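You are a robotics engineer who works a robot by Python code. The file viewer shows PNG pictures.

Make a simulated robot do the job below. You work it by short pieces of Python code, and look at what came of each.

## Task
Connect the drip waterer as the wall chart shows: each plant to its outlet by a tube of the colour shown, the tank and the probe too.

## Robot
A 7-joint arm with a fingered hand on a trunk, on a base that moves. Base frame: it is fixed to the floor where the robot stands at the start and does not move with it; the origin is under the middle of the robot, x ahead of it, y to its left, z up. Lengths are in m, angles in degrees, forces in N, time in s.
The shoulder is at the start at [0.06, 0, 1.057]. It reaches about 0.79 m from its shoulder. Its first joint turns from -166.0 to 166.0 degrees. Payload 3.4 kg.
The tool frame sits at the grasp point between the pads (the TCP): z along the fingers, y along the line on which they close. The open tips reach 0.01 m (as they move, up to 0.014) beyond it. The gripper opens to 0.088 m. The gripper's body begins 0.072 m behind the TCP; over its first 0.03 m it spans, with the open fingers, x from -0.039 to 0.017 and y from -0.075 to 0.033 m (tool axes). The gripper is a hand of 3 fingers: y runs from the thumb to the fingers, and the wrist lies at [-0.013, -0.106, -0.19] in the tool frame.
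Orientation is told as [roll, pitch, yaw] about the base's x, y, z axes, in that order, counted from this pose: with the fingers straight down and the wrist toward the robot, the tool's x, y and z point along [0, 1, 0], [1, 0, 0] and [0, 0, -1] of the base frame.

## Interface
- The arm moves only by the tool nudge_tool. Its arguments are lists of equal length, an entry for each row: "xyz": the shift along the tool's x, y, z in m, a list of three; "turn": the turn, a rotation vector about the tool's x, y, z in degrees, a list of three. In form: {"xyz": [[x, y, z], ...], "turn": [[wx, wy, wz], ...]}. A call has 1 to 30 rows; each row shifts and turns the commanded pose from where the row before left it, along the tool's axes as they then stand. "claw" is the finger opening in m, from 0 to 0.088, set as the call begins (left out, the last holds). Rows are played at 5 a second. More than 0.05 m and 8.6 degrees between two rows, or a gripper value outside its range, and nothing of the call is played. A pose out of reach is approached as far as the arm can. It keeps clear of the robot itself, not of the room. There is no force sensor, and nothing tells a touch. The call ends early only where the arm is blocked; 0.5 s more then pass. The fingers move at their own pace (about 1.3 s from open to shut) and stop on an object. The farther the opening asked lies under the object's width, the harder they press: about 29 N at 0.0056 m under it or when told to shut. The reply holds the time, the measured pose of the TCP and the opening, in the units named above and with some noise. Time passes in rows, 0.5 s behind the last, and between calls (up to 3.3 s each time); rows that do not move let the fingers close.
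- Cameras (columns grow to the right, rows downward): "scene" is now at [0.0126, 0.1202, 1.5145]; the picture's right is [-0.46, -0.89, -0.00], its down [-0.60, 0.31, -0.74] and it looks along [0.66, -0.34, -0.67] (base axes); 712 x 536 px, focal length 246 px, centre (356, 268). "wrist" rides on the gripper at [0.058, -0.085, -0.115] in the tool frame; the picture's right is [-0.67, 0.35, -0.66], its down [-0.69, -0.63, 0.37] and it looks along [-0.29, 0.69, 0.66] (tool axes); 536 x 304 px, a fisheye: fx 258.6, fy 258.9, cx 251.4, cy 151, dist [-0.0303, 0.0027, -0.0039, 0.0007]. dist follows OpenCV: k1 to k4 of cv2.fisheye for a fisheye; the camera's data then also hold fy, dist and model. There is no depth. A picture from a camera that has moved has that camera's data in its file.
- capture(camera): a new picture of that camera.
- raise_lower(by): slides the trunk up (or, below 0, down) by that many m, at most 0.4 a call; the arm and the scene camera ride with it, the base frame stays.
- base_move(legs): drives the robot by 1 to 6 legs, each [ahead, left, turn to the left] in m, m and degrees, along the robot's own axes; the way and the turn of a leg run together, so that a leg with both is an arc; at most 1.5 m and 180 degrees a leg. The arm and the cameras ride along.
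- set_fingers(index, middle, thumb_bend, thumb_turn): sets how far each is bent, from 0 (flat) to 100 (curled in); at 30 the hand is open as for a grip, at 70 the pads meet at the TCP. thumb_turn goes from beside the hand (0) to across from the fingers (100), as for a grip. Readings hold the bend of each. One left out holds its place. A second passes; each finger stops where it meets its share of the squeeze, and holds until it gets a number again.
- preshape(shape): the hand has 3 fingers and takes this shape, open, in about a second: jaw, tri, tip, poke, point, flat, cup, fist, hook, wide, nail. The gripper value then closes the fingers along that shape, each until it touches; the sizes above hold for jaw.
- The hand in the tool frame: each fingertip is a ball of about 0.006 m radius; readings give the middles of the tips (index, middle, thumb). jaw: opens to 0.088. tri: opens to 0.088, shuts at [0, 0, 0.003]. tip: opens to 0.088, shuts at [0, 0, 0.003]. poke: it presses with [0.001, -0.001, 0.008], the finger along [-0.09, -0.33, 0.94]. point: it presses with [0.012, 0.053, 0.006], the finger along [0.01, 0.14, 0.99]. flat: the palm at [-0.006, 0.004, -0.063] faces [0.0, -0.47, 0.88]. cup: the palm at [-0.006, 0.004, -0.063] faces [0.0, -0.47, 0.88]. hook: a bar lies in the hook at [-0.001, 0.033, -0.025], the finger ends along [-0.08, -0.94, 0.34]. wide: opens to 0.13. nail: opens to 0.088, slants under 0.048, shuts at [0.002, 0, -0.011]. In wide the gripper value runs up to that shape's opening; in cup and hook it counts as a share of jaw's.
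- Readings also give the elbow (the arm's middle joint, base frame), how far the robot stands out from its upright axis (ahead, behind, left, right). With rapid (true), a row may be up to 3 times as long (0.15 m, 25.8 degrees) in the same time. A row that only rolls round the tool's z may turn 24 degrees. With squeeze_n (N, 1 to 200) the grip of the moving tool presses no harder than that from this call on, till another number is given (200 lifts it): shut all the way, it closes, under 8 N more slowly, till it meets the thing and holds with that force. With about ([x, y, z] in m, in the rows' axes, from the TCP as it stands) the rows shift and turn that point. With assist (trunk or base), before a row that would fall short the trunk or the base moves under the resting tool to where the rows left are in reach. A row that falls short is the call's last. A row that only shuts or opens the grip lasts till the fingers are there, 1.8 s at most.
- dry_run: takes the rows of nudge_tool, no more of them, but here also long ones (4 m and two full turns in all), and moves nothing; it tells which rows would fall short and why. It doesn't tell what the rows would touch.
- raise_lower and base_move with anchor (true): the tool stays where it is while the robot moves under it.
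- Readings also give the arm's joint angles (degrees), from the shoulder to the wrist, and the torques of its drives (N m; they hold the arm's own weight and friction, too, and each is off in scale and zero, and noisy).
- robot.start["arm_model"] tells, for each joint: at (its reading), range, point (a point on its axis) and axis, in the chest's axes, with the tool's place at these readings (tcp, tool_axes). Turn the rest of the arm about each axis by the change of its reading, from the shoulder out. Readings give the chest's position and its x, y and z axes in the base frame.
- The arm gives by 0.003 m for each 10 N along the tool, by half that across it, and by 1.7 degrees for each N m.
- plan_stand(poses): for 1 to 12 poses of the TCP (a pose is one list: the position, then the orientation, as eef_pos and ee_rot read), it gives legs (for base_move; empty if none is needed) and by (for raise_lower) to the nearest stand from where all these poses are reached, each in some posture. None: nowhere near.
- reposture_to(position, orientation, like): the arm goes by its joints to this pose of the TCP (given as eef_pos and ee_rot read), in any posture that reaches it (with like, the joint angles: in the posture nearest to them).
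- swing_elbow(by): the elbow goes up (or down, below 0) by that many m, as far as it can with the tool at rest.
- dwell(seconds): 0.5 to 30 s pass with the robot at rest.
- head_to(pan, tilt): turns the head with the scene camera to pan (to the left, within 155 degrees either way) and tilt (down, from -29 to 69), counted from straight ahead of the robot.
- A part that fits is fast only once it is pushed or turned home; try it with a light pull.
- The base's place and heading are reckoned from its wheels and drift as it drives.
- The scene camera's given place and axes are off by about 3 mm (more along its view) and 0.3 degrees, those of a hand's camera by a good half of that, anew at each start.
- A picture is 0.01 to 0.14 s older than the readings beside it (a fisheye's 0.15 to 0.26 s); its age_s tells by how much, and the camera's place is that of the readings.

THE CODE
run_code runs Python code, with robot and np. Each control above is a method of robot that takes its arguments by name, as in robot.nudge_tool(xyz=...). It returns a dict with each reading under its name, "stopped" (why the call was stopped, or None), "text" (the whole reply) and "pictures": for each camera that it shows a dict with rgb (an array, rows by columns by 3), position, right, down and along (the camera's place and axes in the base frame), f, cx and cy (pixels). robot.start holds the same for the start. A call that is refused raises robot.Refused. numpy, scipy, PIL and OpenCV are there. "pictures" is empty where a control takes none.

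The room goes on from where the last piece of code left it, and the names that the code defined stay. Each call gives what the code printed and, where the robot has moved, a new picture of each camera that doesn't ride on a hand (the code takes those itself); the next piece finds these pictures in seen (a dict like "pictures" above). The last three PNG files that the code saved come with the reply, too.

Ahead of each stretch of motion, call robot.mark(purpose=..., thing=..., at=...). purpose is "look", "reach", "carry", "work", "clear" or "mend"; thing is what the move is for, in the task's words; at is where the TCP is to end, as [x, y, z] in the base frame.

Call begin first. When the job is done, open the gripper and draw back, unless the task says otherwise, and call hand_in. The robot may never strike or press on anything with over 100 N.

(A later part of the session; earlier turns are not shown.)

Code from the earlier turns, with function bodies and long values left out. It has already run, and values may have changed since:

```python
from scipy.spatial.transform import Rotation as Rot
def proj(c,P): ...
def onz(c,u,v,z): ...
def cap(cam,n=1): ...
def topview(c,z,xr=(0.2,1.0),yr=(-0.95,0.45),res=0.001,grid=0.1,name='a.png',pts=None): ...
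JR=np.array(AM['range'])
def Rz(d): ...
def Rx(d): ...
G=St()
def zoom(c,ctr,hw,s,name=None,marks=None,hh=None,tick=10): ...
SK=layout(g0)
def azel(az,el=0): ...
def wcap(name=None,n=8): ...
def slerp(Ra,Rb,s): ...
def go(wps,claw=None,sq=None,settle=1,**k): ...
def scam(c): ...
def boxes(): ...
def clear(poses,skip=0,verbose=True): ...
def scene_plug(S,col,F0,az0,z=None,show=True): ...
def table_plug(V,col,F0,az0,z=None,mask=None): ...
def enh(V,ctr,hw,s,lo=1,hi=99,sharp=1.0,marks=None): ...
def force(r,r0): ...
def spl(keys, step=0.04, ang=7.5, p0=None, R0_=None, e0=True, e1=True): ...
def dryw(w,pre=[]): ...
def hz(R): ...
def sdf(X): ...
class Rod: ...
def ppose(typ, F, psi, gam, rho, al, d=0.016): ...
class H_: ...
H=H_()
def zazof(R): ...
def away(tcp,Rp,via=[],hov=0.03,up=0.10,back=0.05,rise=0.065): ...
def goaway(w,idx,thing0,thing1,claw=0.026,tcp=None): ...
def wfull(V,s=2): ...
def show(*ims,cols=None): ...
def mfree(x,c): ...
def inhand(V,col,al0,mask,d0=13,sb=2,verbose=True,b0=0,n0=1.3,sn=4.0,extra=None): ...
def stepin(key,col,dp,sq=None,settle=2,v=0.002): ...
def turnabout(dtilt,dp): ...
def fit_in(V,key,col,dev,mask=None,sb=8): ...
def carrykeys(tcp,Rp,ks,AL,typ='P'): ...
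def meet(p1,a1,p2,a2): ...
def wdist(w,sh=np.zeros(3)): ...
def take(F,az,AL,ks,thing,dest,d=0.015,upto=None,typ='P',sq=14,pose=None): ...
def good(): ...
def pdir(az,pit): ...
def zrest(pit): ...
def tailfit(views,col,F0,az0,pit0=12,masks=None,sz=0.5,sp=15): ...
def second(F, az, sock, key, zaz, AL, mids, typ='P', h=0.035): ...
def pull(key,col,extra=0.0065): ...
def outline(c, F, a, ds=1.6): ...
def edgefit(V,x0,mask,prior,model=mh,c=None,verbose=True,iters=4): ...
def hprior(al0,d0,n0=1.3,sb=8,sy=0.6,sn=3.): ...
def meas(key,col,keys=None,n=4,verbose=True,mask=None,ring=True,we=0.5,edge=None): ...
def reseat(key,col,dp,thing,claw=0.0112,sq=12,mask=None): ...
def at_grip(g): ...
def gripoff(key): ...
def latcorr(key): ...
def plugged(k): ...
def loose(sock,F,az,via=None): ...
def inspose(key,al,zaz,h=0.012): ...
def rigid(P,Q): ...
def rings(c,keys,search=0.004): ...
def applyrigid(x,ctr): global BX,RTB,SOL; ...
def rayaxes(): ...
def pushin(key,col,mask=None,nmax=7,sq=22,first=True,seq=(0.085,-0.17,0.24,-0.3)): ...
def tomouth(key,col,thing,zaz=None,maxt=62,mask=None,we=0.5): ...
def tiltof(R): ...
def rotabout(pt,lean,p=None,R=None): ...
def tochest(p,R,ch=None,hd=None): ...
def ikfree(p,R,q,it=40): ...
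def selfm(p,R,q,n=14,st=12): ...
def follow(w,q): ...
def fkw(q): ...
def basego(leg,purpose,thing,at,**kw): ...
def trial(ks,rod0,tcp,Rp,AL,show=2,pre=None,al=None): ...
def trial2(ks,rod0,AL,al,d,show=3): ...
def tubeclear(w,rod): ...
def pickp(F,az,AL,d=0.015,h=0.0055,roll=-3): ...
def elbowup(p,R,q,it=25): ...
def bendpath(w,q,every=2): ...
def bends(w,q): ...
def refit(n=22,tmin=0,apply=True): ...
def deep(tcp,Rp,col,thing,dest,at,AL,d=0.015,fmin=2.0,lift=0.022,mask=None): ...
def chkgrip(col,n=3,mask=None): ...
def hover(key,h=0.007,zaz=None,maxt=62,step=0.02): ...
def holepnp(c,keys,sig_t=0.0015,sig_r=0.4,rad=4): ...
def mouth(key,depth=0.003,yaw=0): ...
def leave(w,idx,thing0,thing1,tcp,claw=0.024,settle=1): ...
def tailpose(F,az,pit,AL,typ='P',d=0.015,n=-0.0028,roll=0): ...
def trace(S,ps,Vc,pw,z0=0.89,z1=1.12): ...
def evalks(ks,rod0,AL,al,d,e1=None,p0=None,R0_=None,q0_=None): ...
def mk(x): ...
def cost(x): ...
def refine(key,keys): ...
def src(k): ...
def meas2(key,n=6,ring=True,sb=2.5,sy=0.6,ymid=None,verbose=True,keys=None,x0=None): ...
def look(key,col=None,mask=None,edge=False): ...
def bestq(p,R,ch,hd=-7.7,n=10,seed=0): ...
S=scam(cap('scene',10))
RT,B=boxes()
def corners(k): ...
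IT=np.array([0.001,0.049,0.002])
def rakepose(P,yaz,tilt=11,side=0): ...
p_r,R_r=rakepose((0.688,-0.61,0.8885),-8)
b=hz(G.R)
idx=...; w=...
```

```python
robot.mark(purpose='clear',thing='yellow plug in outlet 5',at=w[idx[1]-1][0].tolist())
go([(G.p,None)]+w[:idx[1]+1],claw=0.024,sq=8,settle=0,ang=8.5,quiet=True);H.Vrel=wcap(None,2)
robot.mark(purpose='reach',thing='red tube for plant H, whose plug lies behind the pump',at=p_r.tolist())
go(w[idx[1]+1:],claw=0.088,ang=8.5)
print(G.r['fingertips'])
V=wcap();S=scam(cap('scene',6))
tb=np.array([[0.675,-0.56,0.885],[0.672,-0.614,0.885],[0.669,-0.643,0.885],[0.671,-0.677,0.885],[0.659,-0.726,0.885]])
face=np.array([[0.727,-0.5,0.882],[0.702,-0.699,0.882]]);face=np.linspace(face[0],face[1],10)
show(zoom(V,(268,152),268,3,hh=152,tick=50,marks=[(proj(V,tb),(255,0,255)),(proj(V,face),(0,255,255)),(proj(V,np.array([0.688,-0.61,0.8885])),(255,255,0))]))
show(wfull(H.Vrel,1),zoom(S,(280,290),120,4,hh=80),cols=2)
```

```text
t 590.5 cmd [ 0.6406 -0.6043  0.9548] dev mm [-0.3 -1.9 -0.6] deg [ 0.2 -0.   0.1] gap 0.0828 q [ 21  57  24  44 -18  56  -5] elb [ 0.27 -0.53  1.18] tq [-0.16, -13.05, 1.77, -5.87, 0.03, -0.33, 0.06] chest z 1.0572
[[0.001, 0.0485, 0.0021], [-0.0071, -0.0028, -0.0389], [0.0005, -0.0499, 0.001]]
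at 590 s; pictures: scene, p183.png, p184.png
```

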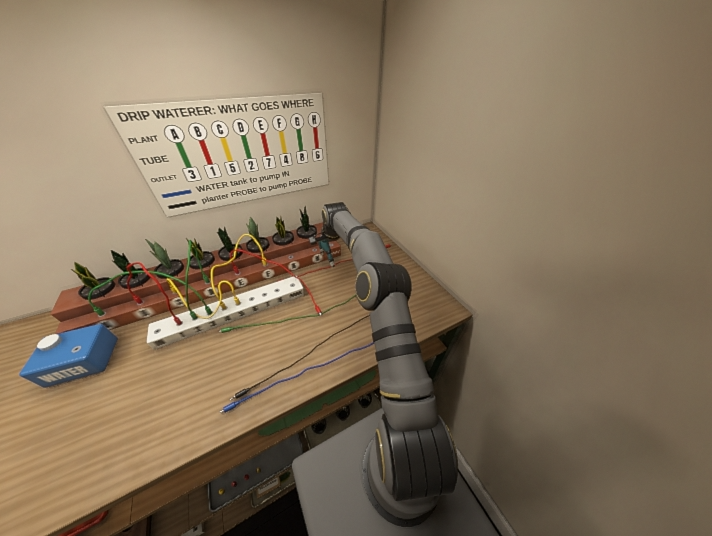

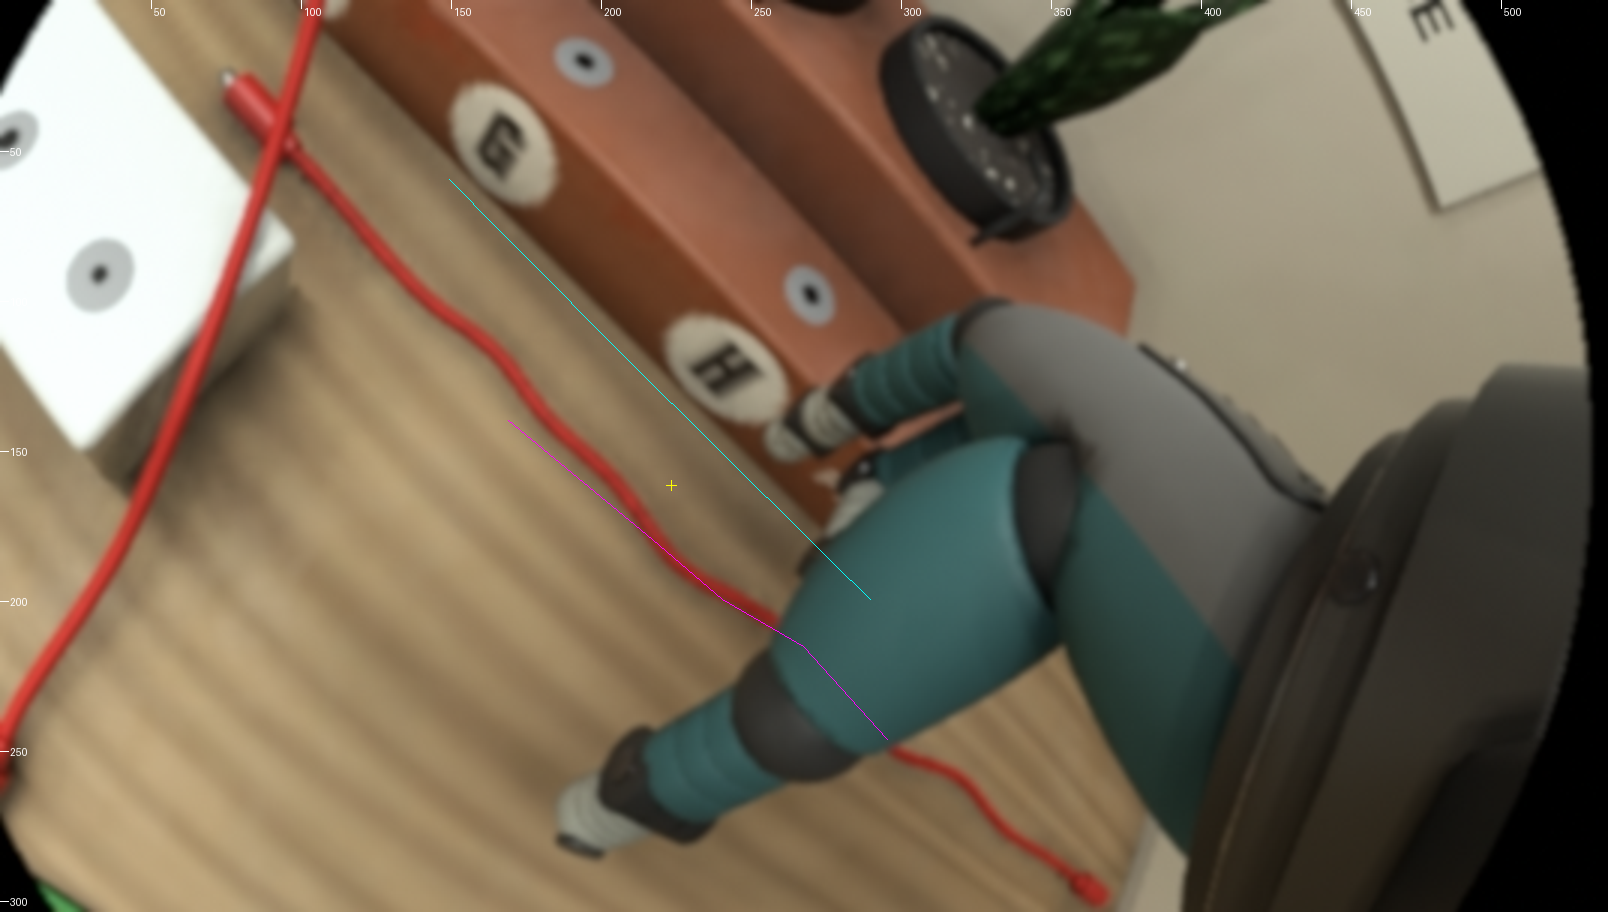

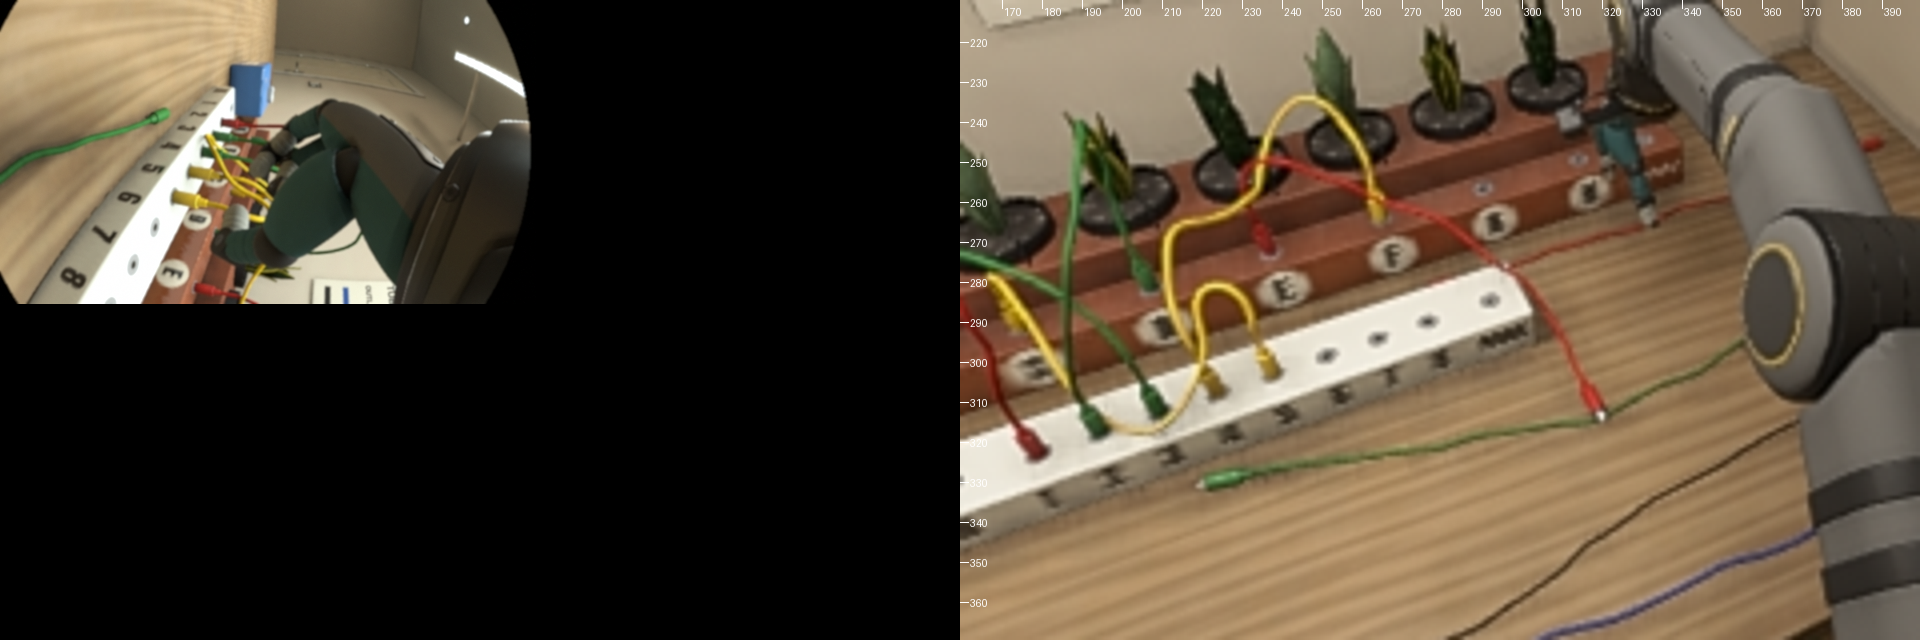

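```python
print(onz(V,76,27,0.888),onz(V,94,47,0.888),onz(V,168,118,0.885),onz(V,208,162,0.885))
zt=0.8895
k0=rakepose((0.689,-0.611,zt),-8)
r0=G.r
w,_=spl([(k0[0]+[0,0,0.012],k0[1]),(k0[0],k0[1],4)],step=0.03)
r=go(w,settle=0,quiet=True);print(force(r,r0)[0].round(1),np.array(r['eef_pos'])-G.p)
Va=wcap(None,2)
kk=[rakepose((0.668,-0.618,zt),-8),rakepose((0.61,-0.66,zt),0),rakepose((0.555,-0.70,zt),8)]
w,_=spl(kk,step=0.02);print(wdist(w).round(2))
robot.mark(purpose='work',thing='red tube for plant H: draw its plug out from behind the pump',at=kk[-1][0].tolist())
r=go(w,settle=0,ang=8.5);print(force(r,r0)[0].round(1))
V=wcap();S=scam(cap('scene',6))
show(wfull(Va),wfull(V),cols=1)
show(zoom(S,(330,290),80,6,hh=60))
```

```text
[ 0.7008 -0.4242  0.888 ] [ 0.6969 -0.4544  0.888 ] [ 0.6903 -0.5486  0.885 ] [ 0.6802 -0.5991  0.885 ]
[ 0.1 -0.1 -0.3] [-0.0015 -0.0017 -0.0012]
[0.54 0.53 0.52 0.51 0.51 0.5  0.5  0.5  0.49 0.49]
t 594.5 cmd [ 0.5079 -0.7076  0.9008] dev mm [-0.9 -2.5  0.4] deg [-0.1 -0.  -0.1] gap 0.0828 q [ 55  48  39  76 -13  44 -40] elb [ 0.17 -0.61  1.21] tq [0.42, -10.96, 3.18, -5.32, 0.09, -0.13, 0.03] chest z 1.0574
[-0.7 -1.3  1.8]
at 594 s; pictures: scene, p185.png, p186.png
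```

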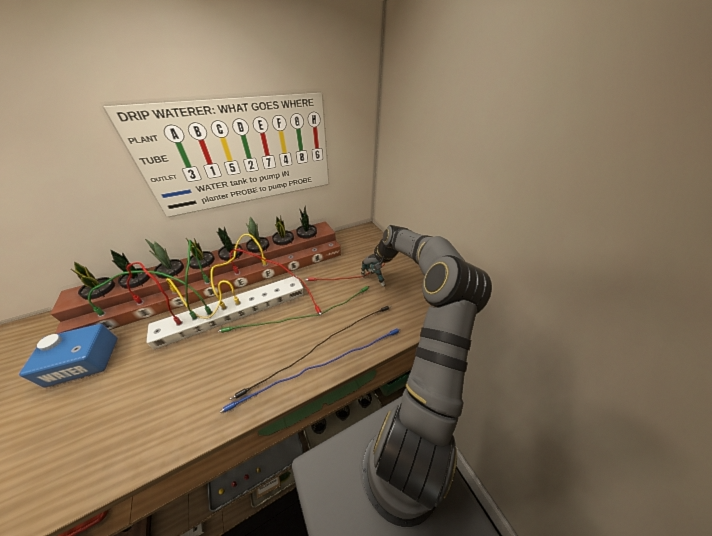

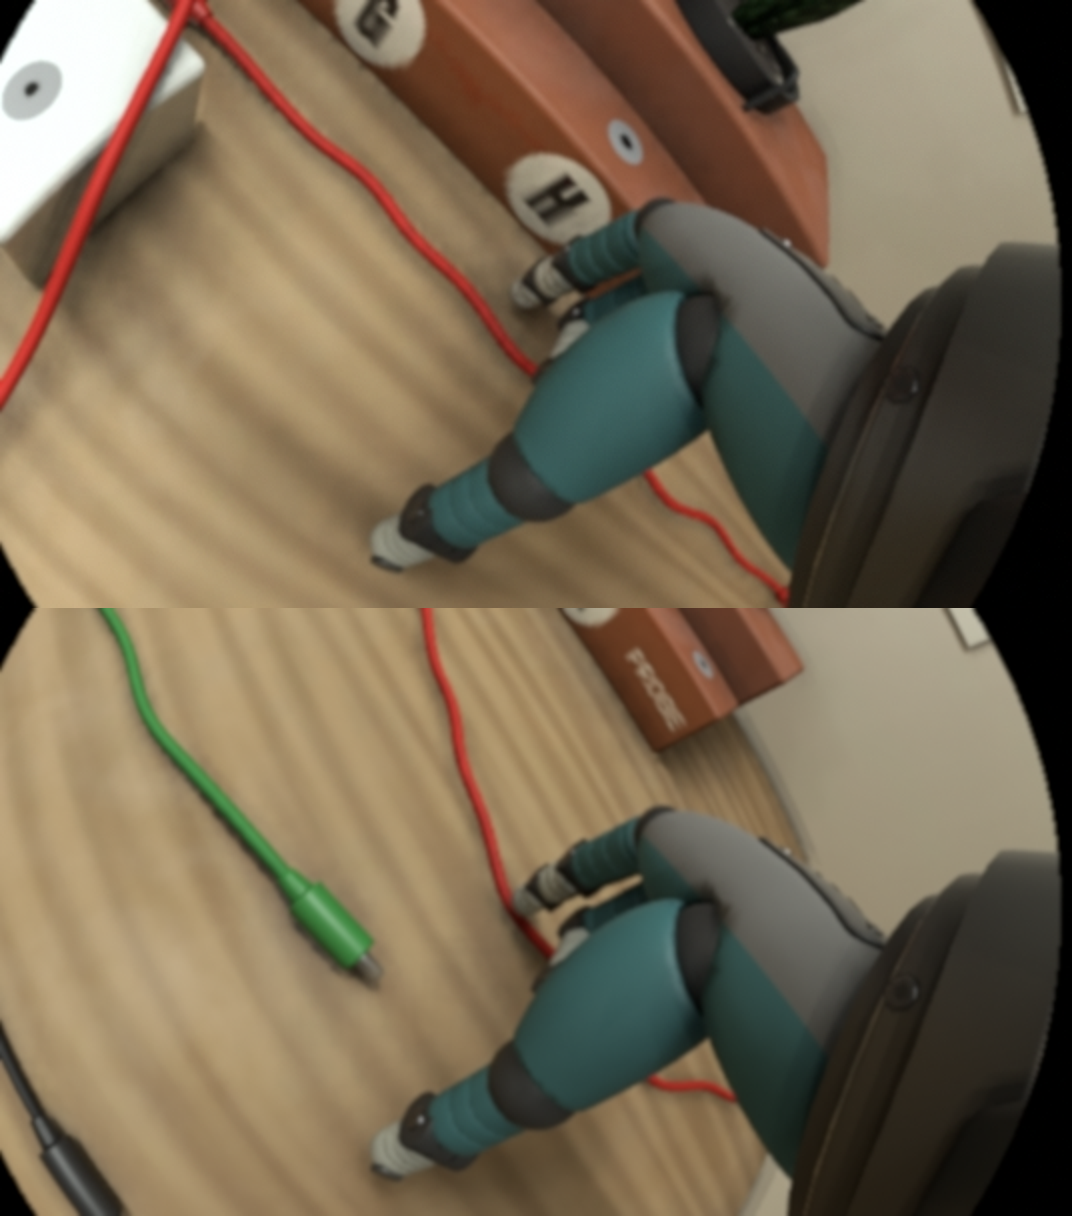

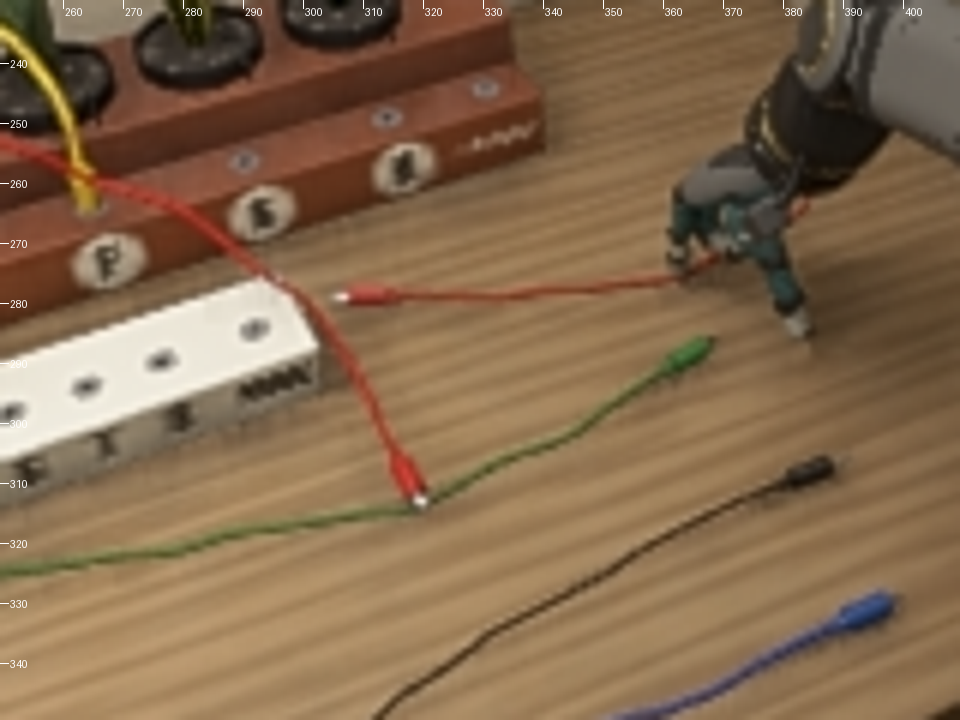

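```python
print(onz(S,307.5,279,0.888),onz(S,315,278.6,0.888),onz(S,383,264,0.888))
k1=rakepose((0.527,-0.735,zt),10)
w,_=spl([k1],step=0.02)
robot.mark(purpose='work',thing='red tube for plant H: draw its plug out from behind the pump',at=k1[0].tolist())
r=go(w,settle=0,ang=8.5)
S=scam(cap('scene',8))
P0=onz(S,316,278,0.888)
show(zoom(S,(350,280),60,8,hh=45))
```

```text
[ 0.6492 -0.5249  0.888 ] [ 0.6355 -0.5482  0.888 ] [ 0.5571 -0.8021  0.888 ]
t 596.0 cmd [ 0.4802 -0.7443  0.9008] dev mm [-1.5 -0.4  0.7] deg [ 0.3 -0.2 -0.3] gap 0.0746 q [ 61  50  40  74 -12  47 -48] elb [ 0.15 -0.62  1.2 ] tq [-0.29, -11.43, 3.6, -5.35, 0.23, -0.18, 0.05] chest z 1.0574
at 596 s; pictures: scene, p187.png
```

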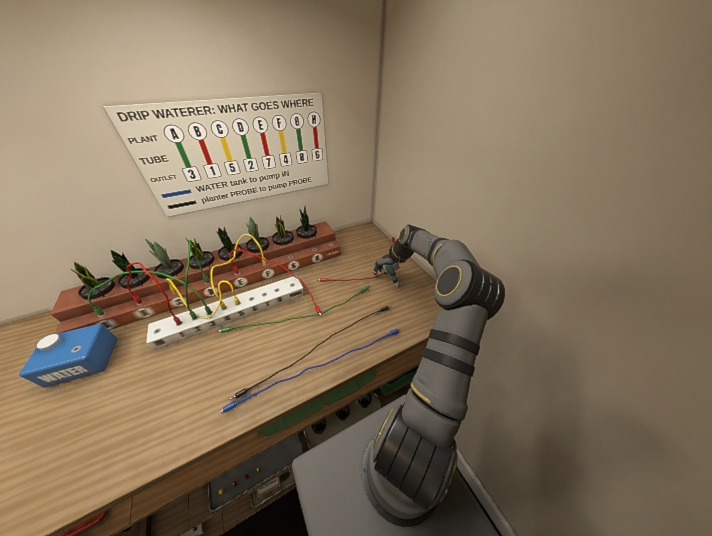

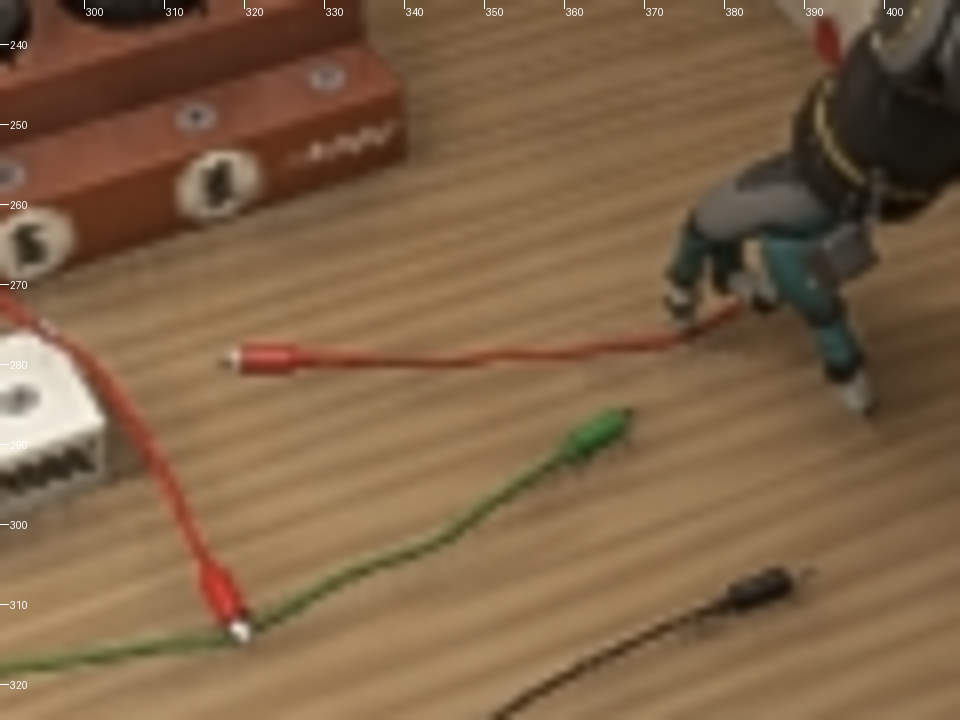

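```python
print(G.r['fingertips'],G.r['bend'])
F,az=scene_plug(S,'red',onz(S,319.5,279.2,0.888),60);print(F,az)
print(onz(S,393,240,0.888),onz(S,381,273.5,0.885),onz(S,375,277,0.885))
AL=59
tcp,Rp=pickp(F,az,AL,d=0.0145,h=0.0026,roll=-3)
w,idx=spl([(G.p+[0.006,0.003,0.022],None,1.5),(np.array([0.55,-0.66,0.945]),slerp(G.R,Rp,0.55)),(tcp+[0,0,0.042],Rp,1.2)])
print(len(w),wdist(w).round(2));clear(w+[(tcp,Rp)]);print(follow(w+[(tcp,Rp)],G.r['joint angles']).round(0)[::2])
print([m for m in dir(Rod) if not m.startswith('__')])
```

```text
[[-0.0003, 0.0491, 0.0011], [-0.0071, -0.0028, -0.0389], [0.0005, -0.0499, 0.001]] [33.0, 93.0, 34.0, 97.0]
fit [ 620.34 -561.84   56.87] rms 0.58
[ 0.6203 -0.5618  0.888 ] 56.871191016837635
[ 0.6549 -0.9397  0.888 ] [ 0.522 -0.764  0.885] [ 0.5201 -0.734   0.885 ]
11 [0.5  0.5  0.5  0.49 0.49 0.48 0.47 0.47 0.46 0.45 0.45]
clearance mm (row, ball): {'table': (-6, 11, 3)}
[[ 61.  49.  40.  74. -11.  49. -47.]
 [ 58.  47.  41.  73.  -9.  48. -39.]
 [ 57.  44.  40.  78.  -3.  41. -26.]
 [ 53.  42.  39.  84.   1.  32. -13.]
 [ 47.  41.  36.  88.   4.  21.  -1.]
 [ 39.  42.  32.  90.   7.  13.   9.]]
['copy', 'moment', 'step', 'tail']
at 596 s; pictures: none, as the robot has not moved
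```

```python
rodR=Rod([F,F-azel(az)*0.05,(0.555,-0.665,0.885),(0.52,-0.74,0.885),(0.53,-0.80,0.885),(0.58,-0.87,0.885),(0.65,-0.93,0.888)],L=0.48,Lg=0.14);print(rodR.len0)
rodR.mu=1.0
for i in range(3):rodR.step((F,azel(az)),None)
rodR.mu=0.5
print(rodR.tail())
ksH=[((.61,-.53,.99),60,-22,30),((.555,-.475,1.10),58,-24,75),((.49,-.45,1.21),48,-14,93),((.46,-.47,1.285),36,4,102),((.49,-.54,1.265),26,28,110),((.58,-.585,1.18),20,50,116),((.685,-.60,1.07),16,72,122),(SK['H']+[-.003,0,.04],15,87,125)]
w2,idx2,rod2=trial(ksH,rodR,tcp,Rp,AL)
clear(w2)
Q=follow(w2,follow(w+[(tcp,Rp)],G.r['joint angles'])[-1]);print(Q.round(0)[::3])
```

```text
0.44628940168715664
(array([ 0.658, -0.951,  0.888]), 323, 2)
  1 [ 0.62 -0.57  0.89] wd 0.45 tail [ 0.648 -0.97   0.888] 316 2 My 3 |M| 3
* 2 [ 0.62 -0.57  0.91] wd 0.45 tail [ 0.643 -0.976  0.888] 313 2 My 3 |M| 3
  3 [ 0.61 -0.56  0.92] wd 0.43 tail [ 0.637 -0.983  0.888] 308 2 My 3 |M| 4
  5 [ 0.61 -0.55  0.95] wd 0.39 tail [ 0.628 -0.987  0.888] 296 2 My 3 |M| 4
* 7 [ 0.61 -0.54  0.98] wd 0.37 tail [ 0.615 -0.977  0.888] 283 2 My 5 |M| 5
  9 [ 0.6  -0.52  1.02] wd 0.35 tail [ 0.607 -0.95   0.888] 280 3 My 6 |M| 6
  11 [ 0.58 -0.51  1.05] wd 0.33 tail [ 0.599 -0.915  0.888] 282 2 My 6 |M| 7
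  13 [ 0.56 -0.49  1.09] wd 0.32 tail [ 0.586 -0.874  0.887] 286 0 My 6 |M| 8
* 14 [ 0.54 -0.48  1.12] wd 0.30 tail [ 0.577 -0.848  0.888] 288 -6 My 5 |M| 9
  15 [ 0.52 -0.47  1.16] wd 0.29 tail [ 0.562 -0.814  0.888] 292 -15 My 5 |M| 11
* 17 [ 0.48 -0.47  1.23] wd 0.26 tail [ 0.517 -0.741  0.888] 300 -35 My 3 |M| 13
  19 [ 0.46 -0.48  1.28] wd 0.25 tail [ 0.44  -0.652  0.888] 307 -64 My 0 |M| 17
* 20 [ 0.46 -0.49  1.29] wd 0.25 tail [ 0.408 -0.625  0.888] 310 -72 My -2 |M| 18
  21 [ 0.46 -0.5   1.29] wd 0.25 tail [ 0.393 -0.617  0.888] 317 -76 My -3 |M| 19
  23 [ 0.48 -0.55  1.28] wd 0.28 tail [ 0.378 -0.614  0.888] 345 -84 My -6 |M| 21
* 24 [ 0.5  -0.56  1.27] wd 0.29 tail [ 0.377 -0.614  0.888] 17 -85 My -7 |M| 21
  25 [ 0.53 -0.58  1.24] wd 0.32 tail [ 0.377 -0.614  0.888] 52 -83 My -8 |M| 19
* 27 [ 0.59 -0.59  1.18] wd 0.36 tail [ 0.376 -0.614  0.887] 98 -76 My -8 |M| 16
  29 [ 0.65 -0.6   1.13] wd 0.41 tail [ 0.375 -0.614  0.887] 136 -66 My -7 |M| 15
* 31 [ 0.7  -0.61  1.07] wd 0.46 tail [ 0.374 -0.614  0.887] 154 -50 My -8 |M| 15
  33 [ 0.74 -0.61  1.  ] wd 0.51 tail [ 0.371 -0.615  0.887] 166 -34 My -9 |M| 15
* 34 [ 0.74 -0.61  0.98] wd 0.52 tail [ 0.37  -0.615  0.887] 169 -29 My -9 |M| 15
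end [ 0.367 -0.615  0.887] 171 -27
clearance mm (row, ball): {'table': (0, 0, 3), 'plants': (20, 34, 2)}
[[ 39.  47.  32.  90.   6.   9.   7.]
 [ 53.  46.  47.  98.   7.  -0.   1.]
 [ 72.  67.  70. 112. -12. -26.  -5.]
 [ 73.  74.  73. 121. -26. -50.  -9.]
 [ 67.  77.  72. 126. -35. -79. -21.]
 [ 67.  69.  79. 135. -34. -96. -41.]
 [ 82.  56. 102. 142. -20. -91. -60.]
 [104.  54. 118. 143. -12. -69. -72.]
 [111.  49. 114. 133. -18. -45. -75.]
 [ 88.  41.  88. 116. -24. -33. -76.]
 [ 60.  46.  65.  94. -22. -18. -84.]
 [ 38.  58.  48.  70. -21.  -2. -90.]]
at 596 s; pictures: none, as the robot has not moved
```

```python
robot.mark(purpose='reach',thing='red tube for plant H, first plug',at=tcp.tolist())
go(w[:2],settle=0,ang=8.5,quiet=True) if False else None
r=go(w,claw=0.024,sq=8,ang=8.5)
V=wcap();S=scam(cap('scene',6))
F1,az1=scene_plug(S,'red',F,az) if False else (F,az)
F,az,im=table_plug(V,'red',F,az);print(F,az)
show(wfull(V),im,cols=2)
```

```text
t 599.1 cmd [ 0.6152 -0.5705  0.9164] dev mm [-0.8 -1.1  0.5] deg [-0.   0.1  0. ] gap 0.0239 q [39 42 31 90  8 14  7] elb [ 0.2  -0.56  1.23] tq [-0.4, -11.05, 2.84, -5.14, 0.21, -0.38, 0.06] chest z 1.0574
fit [ 623.87 -556.44   54.44] rms 0.65
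[ 0.6239 -0.5564  0.888 ] 54.44094922430704
at 599 s; pictures: scene
```

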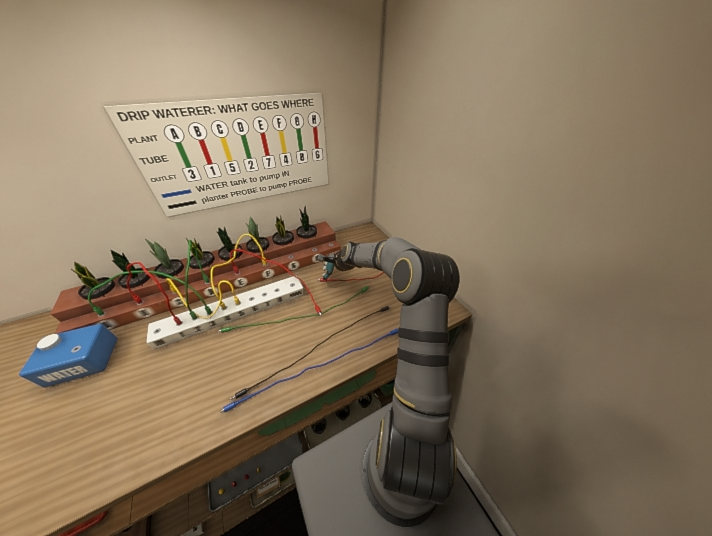

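```python
tcp,Rp=pickp(F,az,AL,d=0.0145,h=0.0026,roll=-3)
ksH=[((.61,-.53,.99),58,-22,30),((.56,-.475,1.11),58,-24,72),((.50,-.45,1.225),48,-14,92),((.475,-.48,1.305),36,4,102),((.49,-.55,1.28),26,28,110),((.575,-.59,1.185),22,50,116),((.68,-.60,1.075),20,72,121),(SK['H']+[-.003,0,.04],20,87,123)]
w2,idx2,rod2=trial(ksH,rodR,tcp,Rp,AL,show=4)
print(zazof(w2[-1][1]))
d=dryw(w2,pre=[(tcp,Rp)])
print(d['text'][:900])
show(wfull(V),im,cols=1)
```

```text
* 2 [ 0.62 -0.56  0.91] wd 0.44 tail [ 0.641 -0.973  0.888] 311 2 My 3 |M| 3
  3 [ 0.62 -0.56  0.92] wd 0.42 tail [ 0.637 -0.977  0.888] 308 2 My 3 |M| 4
* 7 [ 0.61 -0.54  0.98] wd 0.36 tail [ 0.617 -0.974  0.888] 285 2 My 5 |M| 5
  11 [ 0.58 -0.5   1.07] wd 0.32 tail [ 0.597 -0.904  0.888] 283 2 My 6 |M| 7
* 13 [ 0.56 -0.49  1.12] wd 0.31 tail [ 0.582 -0.858  0.888] 286 -5 My 6 |M| 9
  15 [ 0.52 -0.47  1.19] wd 0.29 tail [ 0.554 -0.792  0.888] 293 -22 My 5 |M| 11
* 17 [ 0.49 -0.47  1.25] wd 0.27 tail [ 0.506 -0.714  0.888] 299 -44 My 2 |M| 14
  19 [ 0.47 -0.49  1.31] wd 0.27 tail [ 0.409 -0.598  0.89 ] 299 -82 My -1 |M| 18
* 20 [ 0.47 -0.5   1.31] wd 0.27 tail [ 0.372 -0.575  0.896] 265 -88 My -4 |M| 19
  23 [ 0.49 -0.56  1.29] wd 0.29 tail [ 0.347 -0.613  0.903] 182 -88 My -8 |M| 21
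* 24 [ 0.5  -0.57  1.27] wd 0.31 tail [ 0.35  -0.627  0.896] 185 -87 My -9 |M| 22
* 27 [ 0.59 -0.6   1.18] wd 0.37 tail [ 0.353 -0.631  0.887] 140 -75 My -8 |M| 17
* 31 [ 0.7  -0.61  1.07] wd 0.47 tail [ 0.351 -0.632  0.887] 171 -43 My -10 |M| 17
* 34 [ 0.74 -0.61  0.98] wd 0.52 tail [ 0.351 -0.632  0.888] 181 -22 My -13 |M| 18
end [ 0.351 -0.632  0.888] 181 -21
-35.54935574759697
35 rows (every 2): every row is in reach

every row is in reach
fingertips at the last pose, as now bent (base frame): [[0.746, -0.59, 0.987], [0.716, -0.595, 1.008], [0.723, -0.619, 0.987]]
at 599 s; pictures: scene, p189.png
```

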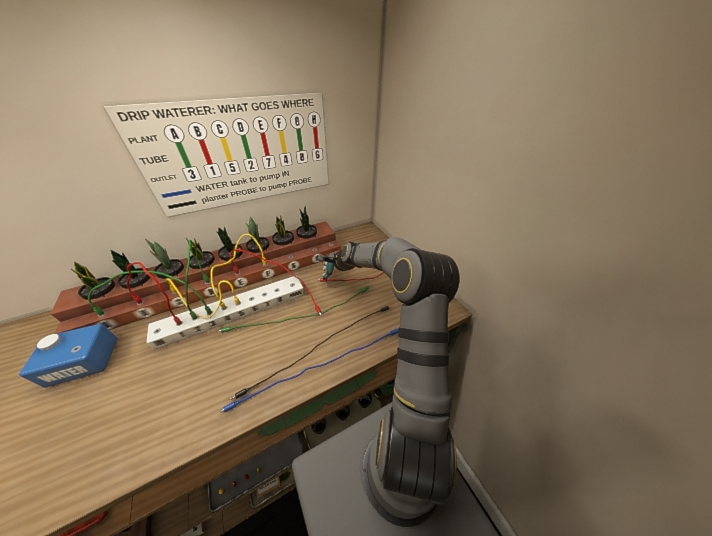

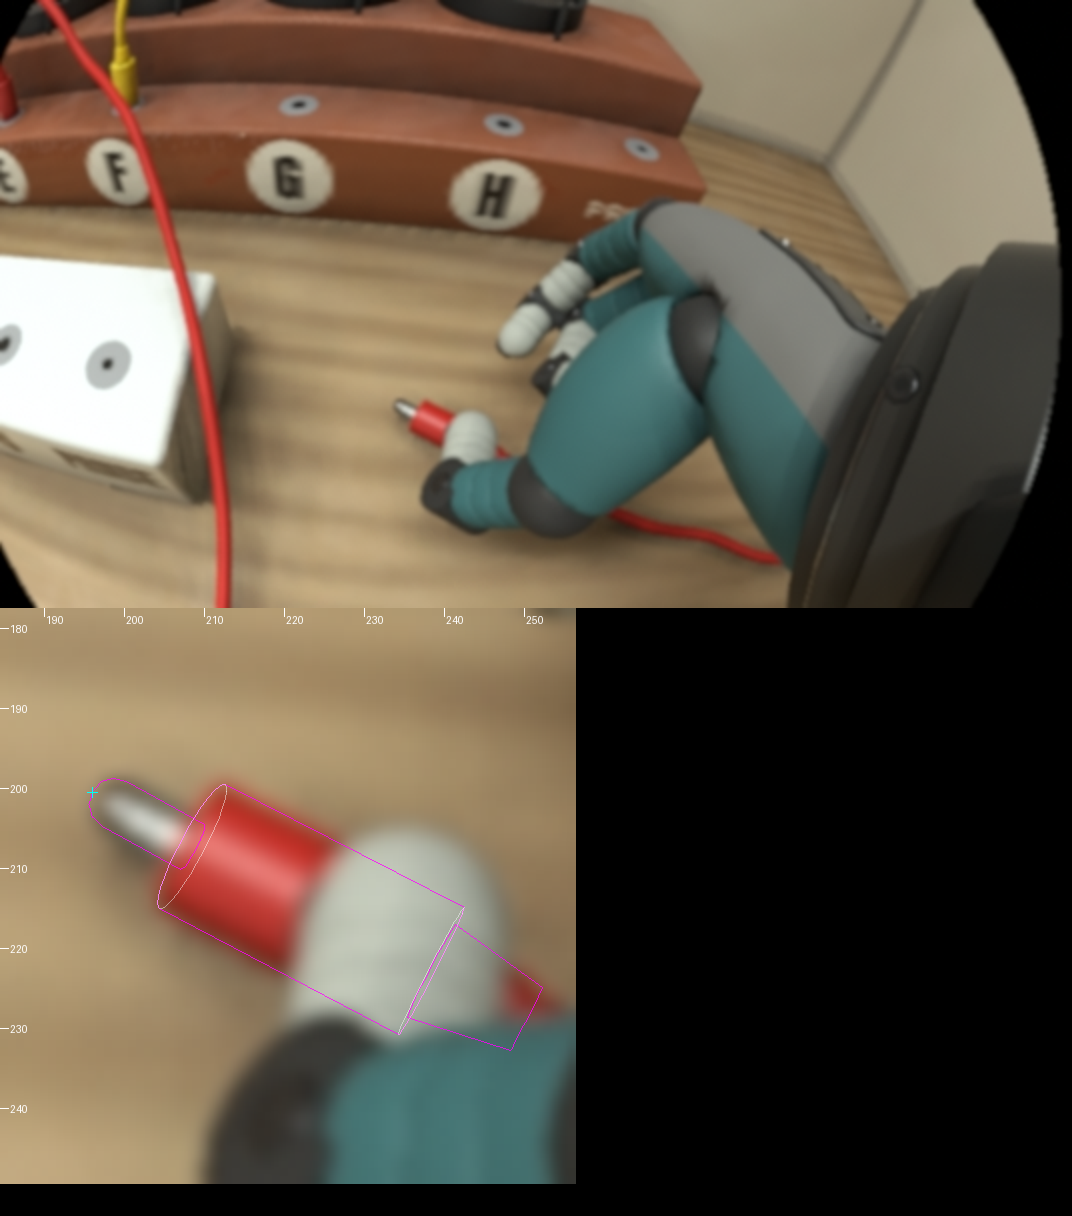

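```python
az=55.0
tcp,Rp=pickp(F,az,AL,d=0.015,h=0.0026,roll=-3)
ims=deep(tcp,Rp,'red',"red tube for plant H, first plug",'socket H',SK['H']+[0,0,0.02],AL,d=0.015,fmin=2.0,lift=0.015)
print(G.r['finger_gap'],G.r['fingertips'],H.al,H.d,H.n)
show(*ims)
```

```text
F [-0.6 -0.4  7.5] dev [-0.5 -1.7  2.9]
t 602.3 gap 0.0095 tips [[0.0026, 0.007, -0.0106], [-0.0075, -0.0027, -0.0464], [0.002, -0.0114, -0.012]] bend [74.0, 99.0, 50.0, 100.0] dev [-0.9 -2.6  0.8] tq [-0.46, -9.29, 2.34, -2.78, -0.11, 0.15, -0.02]
t 603.6 cmd [ 0.6182 -0.5653  0.8894] dev mm [-1.8 -1.1 -0.8] deg [-0.   0.   0.1] gap 0.0086 q [36 45 29 90  8  9  9] elb [ 0.21 -0.56  1.22] tq [-0.12, -11.6, 2.88, -5.3, 0.12, -0.33, 0.05] chest z 1.0574
fit [  2.71  -2.04 -11.96  61.95  -1.23  11.71] rms 0.84
n -1.1 pin tip [21.9 -2.5 -1.8]
0.0086 [[0.0033, 0.0088, -0.0101], [-0.0075, -0.0027, -0.0464], [0.0024, -0.013, -0.0127]] 61.946934193022805 11.7055620932993 -1.085483356334213
at 604 s; pictures: scene, p190.png
```

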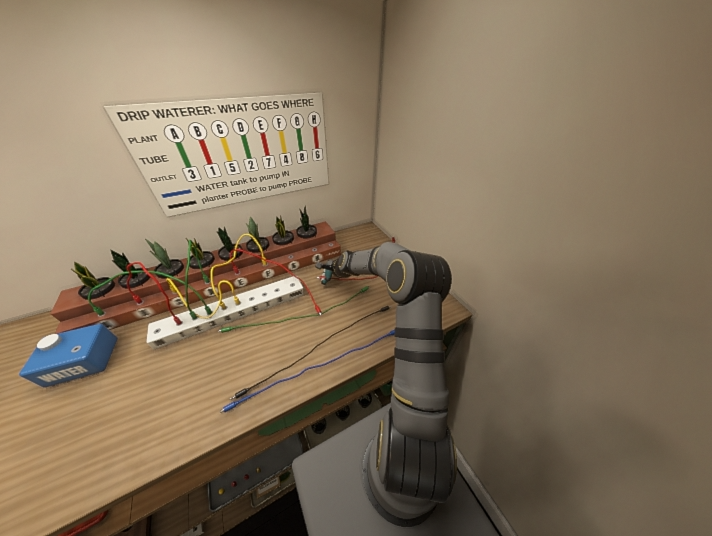

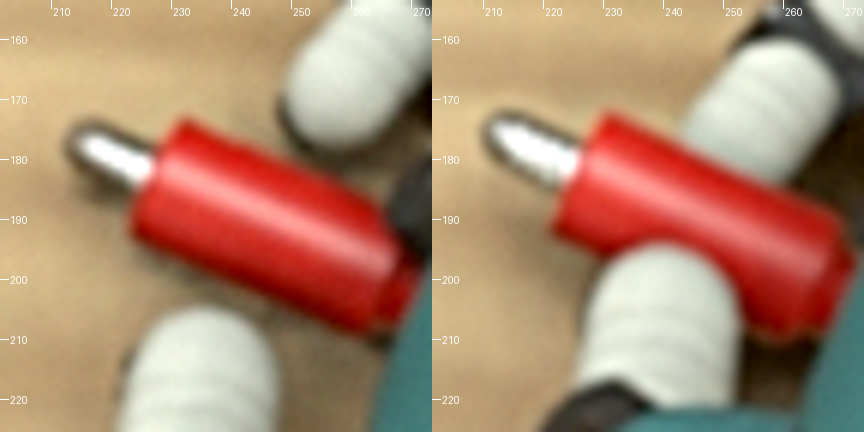

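```python
ksH=[((.61,-.53,.99),58,-22,30),((.56,-.475,1.11),58,-24,72),((.505,-.45,1.225),48,-14,92),((.485,-.48,1.305),36,4,101),((.505,-.55,1.28),28,28,108),((.59,-.59,1.185),24,50,114),((.685,-.60,1.075),22,72,119),(SK['H']+[-.003,0,.04],21,87,121)]
w2,idx2=spl([ppose('P',k[0],*k[1:4],60,d=0.012) for k in ksH]);print(len(w2),idx2,wdist(w2).round(2).min());dryw(w2);clear(w2)
r=go(w2,claw=0.0,sq=22,ang=8.5)
im=chkgrip('red');print(G.r['fingertips'])
S=scam(cap('scene',6))
show(im,wfull(H.V,2),cols=1);show(zoom(S,(350,290),90,6,hh=70))
```

```text
32 [6, 12, 15, 19, 22, 25, 29, 32] 0.28
32 rows (every 2): every row is in reach

clearance mm (row, ball): {'table': (15, 0, 3), 'upper': (18, 31, 2)}
t 611.5 cmd [ 0.7446 -0.6087  0.9801] dev mm [-2.7  0.1 -2.5] deg [ 0.   0.2 -0.2] gap 0.0071 q [ 39  65  54  65 -47   3 -72] elb [ 0.24 -0.59  1.15] tq [0.49, -12.71, 5.47, -4.55, -0.04, -0.48, 0.0] chest z 1.055
al 67.9 be -1.4 d 12.7 n 0.0 gap 0.0071
[[0.0027, 0.0073, -0.0105], [-0.0077, -0.0015, -0.0486], [0.0029, -0.012, -0.0122]]
at 612 s; pictures: scene, p191.png, p192.png
```

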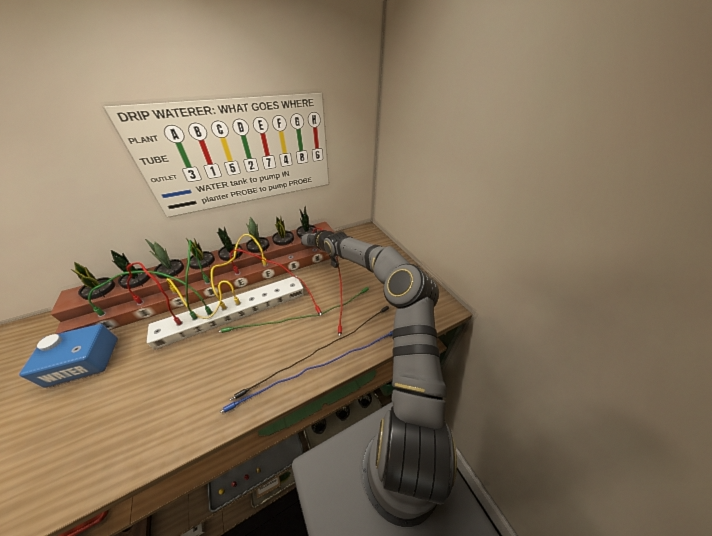

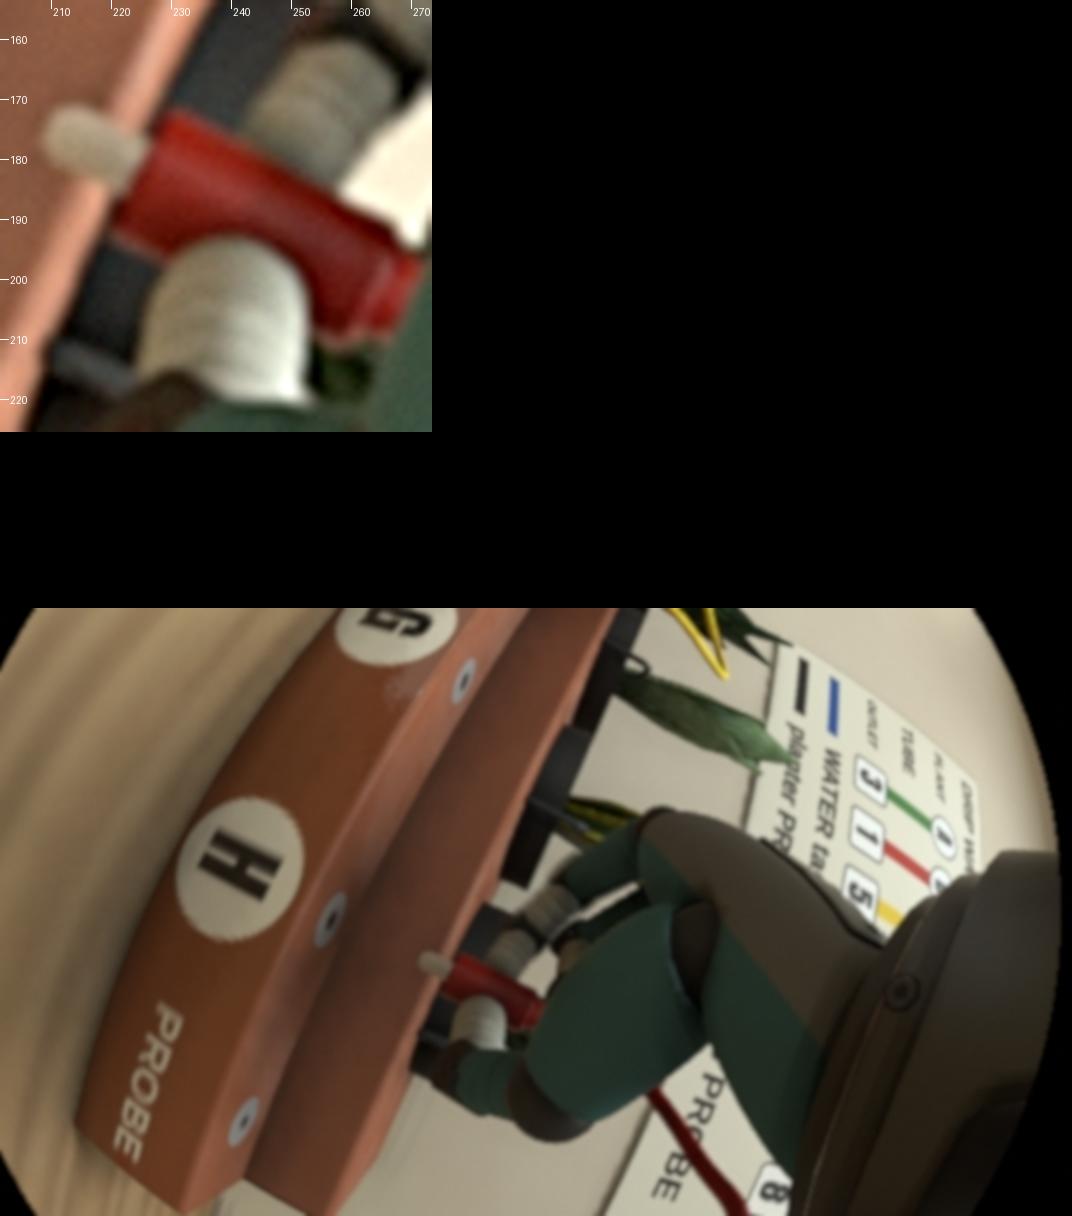

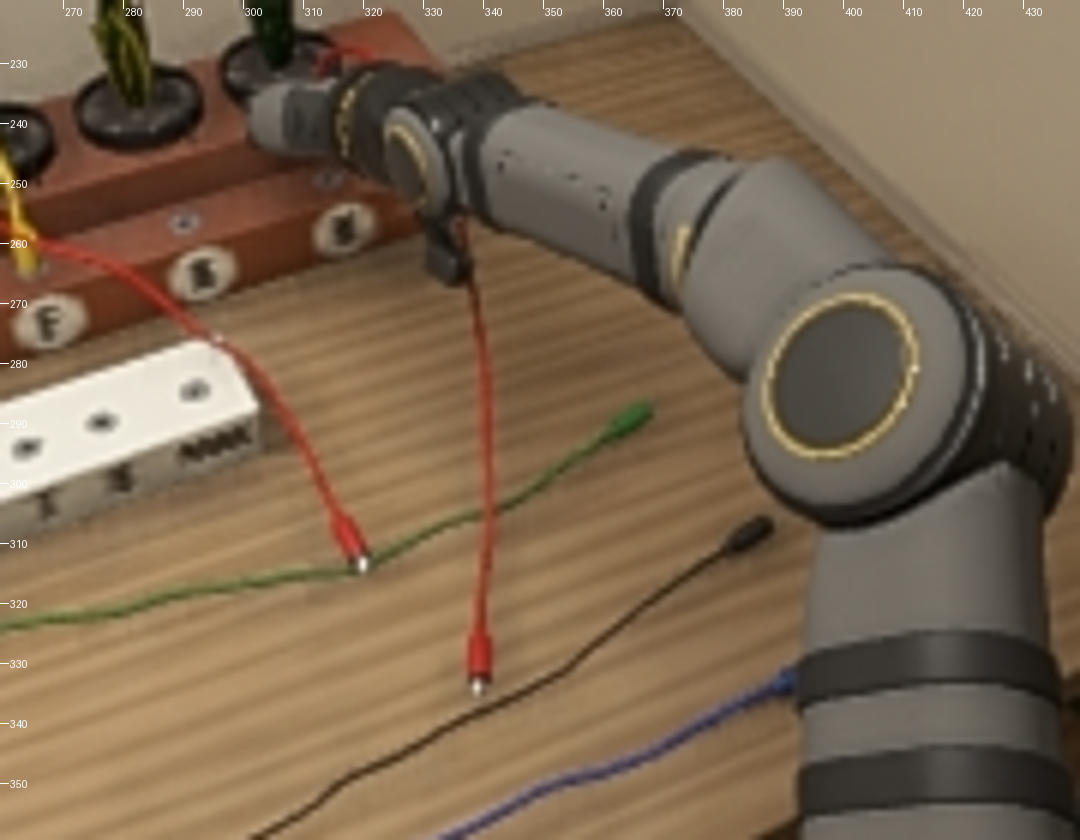

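```python
H.devp=None;H.ims=[]
H.x=np.array([2.4,-2.2,-11.3,66,-1,12.7,0.15])
meas('H','red',n=8)
meas2('H',n=8,sb=2)
show(*H.ims)
```

```text
pnp ['PL', 'G'] dev mm/deg [ 0.59  0.19 -0.41  0.13 -0.07 -0.07] rms px 0.01
al 69.9 be -0.6 d 13.0 n 0.3 edge al 60 be 4 dr 3.5 dev [-0.7  0.2 -0.4] tip-socket [-5.3  2.7 29.9] pin [-0.    0.1  -0.99]
pnp ['PL', 'G'] dev mm/deg [-0.   -0.02 -0.    0.14 -0.02 -0.05] rms px 0.0
al 60.8 be 3.5 d 12.2 n -0.3 y -2.3 dev [-0.7  0.2 -0.4] tip-socket [-4.2  2.5 29.6] pin [ 0.08  0.08 -0.99]
at 612 s; pictures: p193.png
```

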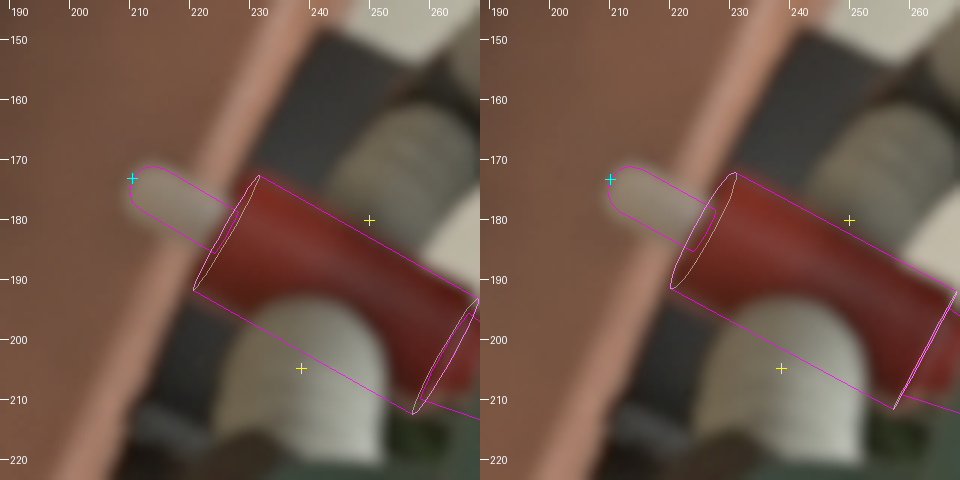

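```python
meas2('H',n=8,sb=0.8)
hover('H',maxt=64)
meas2('H',n=8,sb=1.0);print(G.r['finger_gap'])
show(H.ims[-1],enh(H.V,(215,175),32,8))
```

```text
pnp ['PL', 'G'] dev mm/deg [ 0.03  0.   -0.    0.14 -0.02 -0.05] rms px 0.0
al 64.2 be 0.9 d 12.5 n -0.4 y -2.3 dev [-0.7  0.2 -0.4] tip-socket [-5.8  2.6 29.2] pin [ 0.    0.08 -1.  ]
clearance mm (row, ball): {'upper': (1, 0, 2), 'plants': (15, 0, 2)}
t 613.2 cmd [ 0.7506 -0.6094  0.9583] dev mm [-2.2 -0.2 -1.2] deg [ 0.   0.2 -0.1] gap 0.0071 q [ 38  69  54  62 -50   3 -76] elb [ 0.25 -0.58  1.13] tq [-0.38, -13.38, 5.09, -4.49, 0.12, -0.47, 0.06] chest z 1.055
pnp ['PL', 'G'] dev mm/deg [ 0.27 -0.16  0.86  0.15 -0.02 -0.05] rms px 0.01
al 65.5 be 0.5 d 12.5 n -0.4 y -2.1 dev [-0.4  0.   0.4] tip-socket [-0.1  0.2  7.8] pin [-0.02  0.01 -1.  ]
0.0071
at 613 s; pictures: scene, p194.png
```

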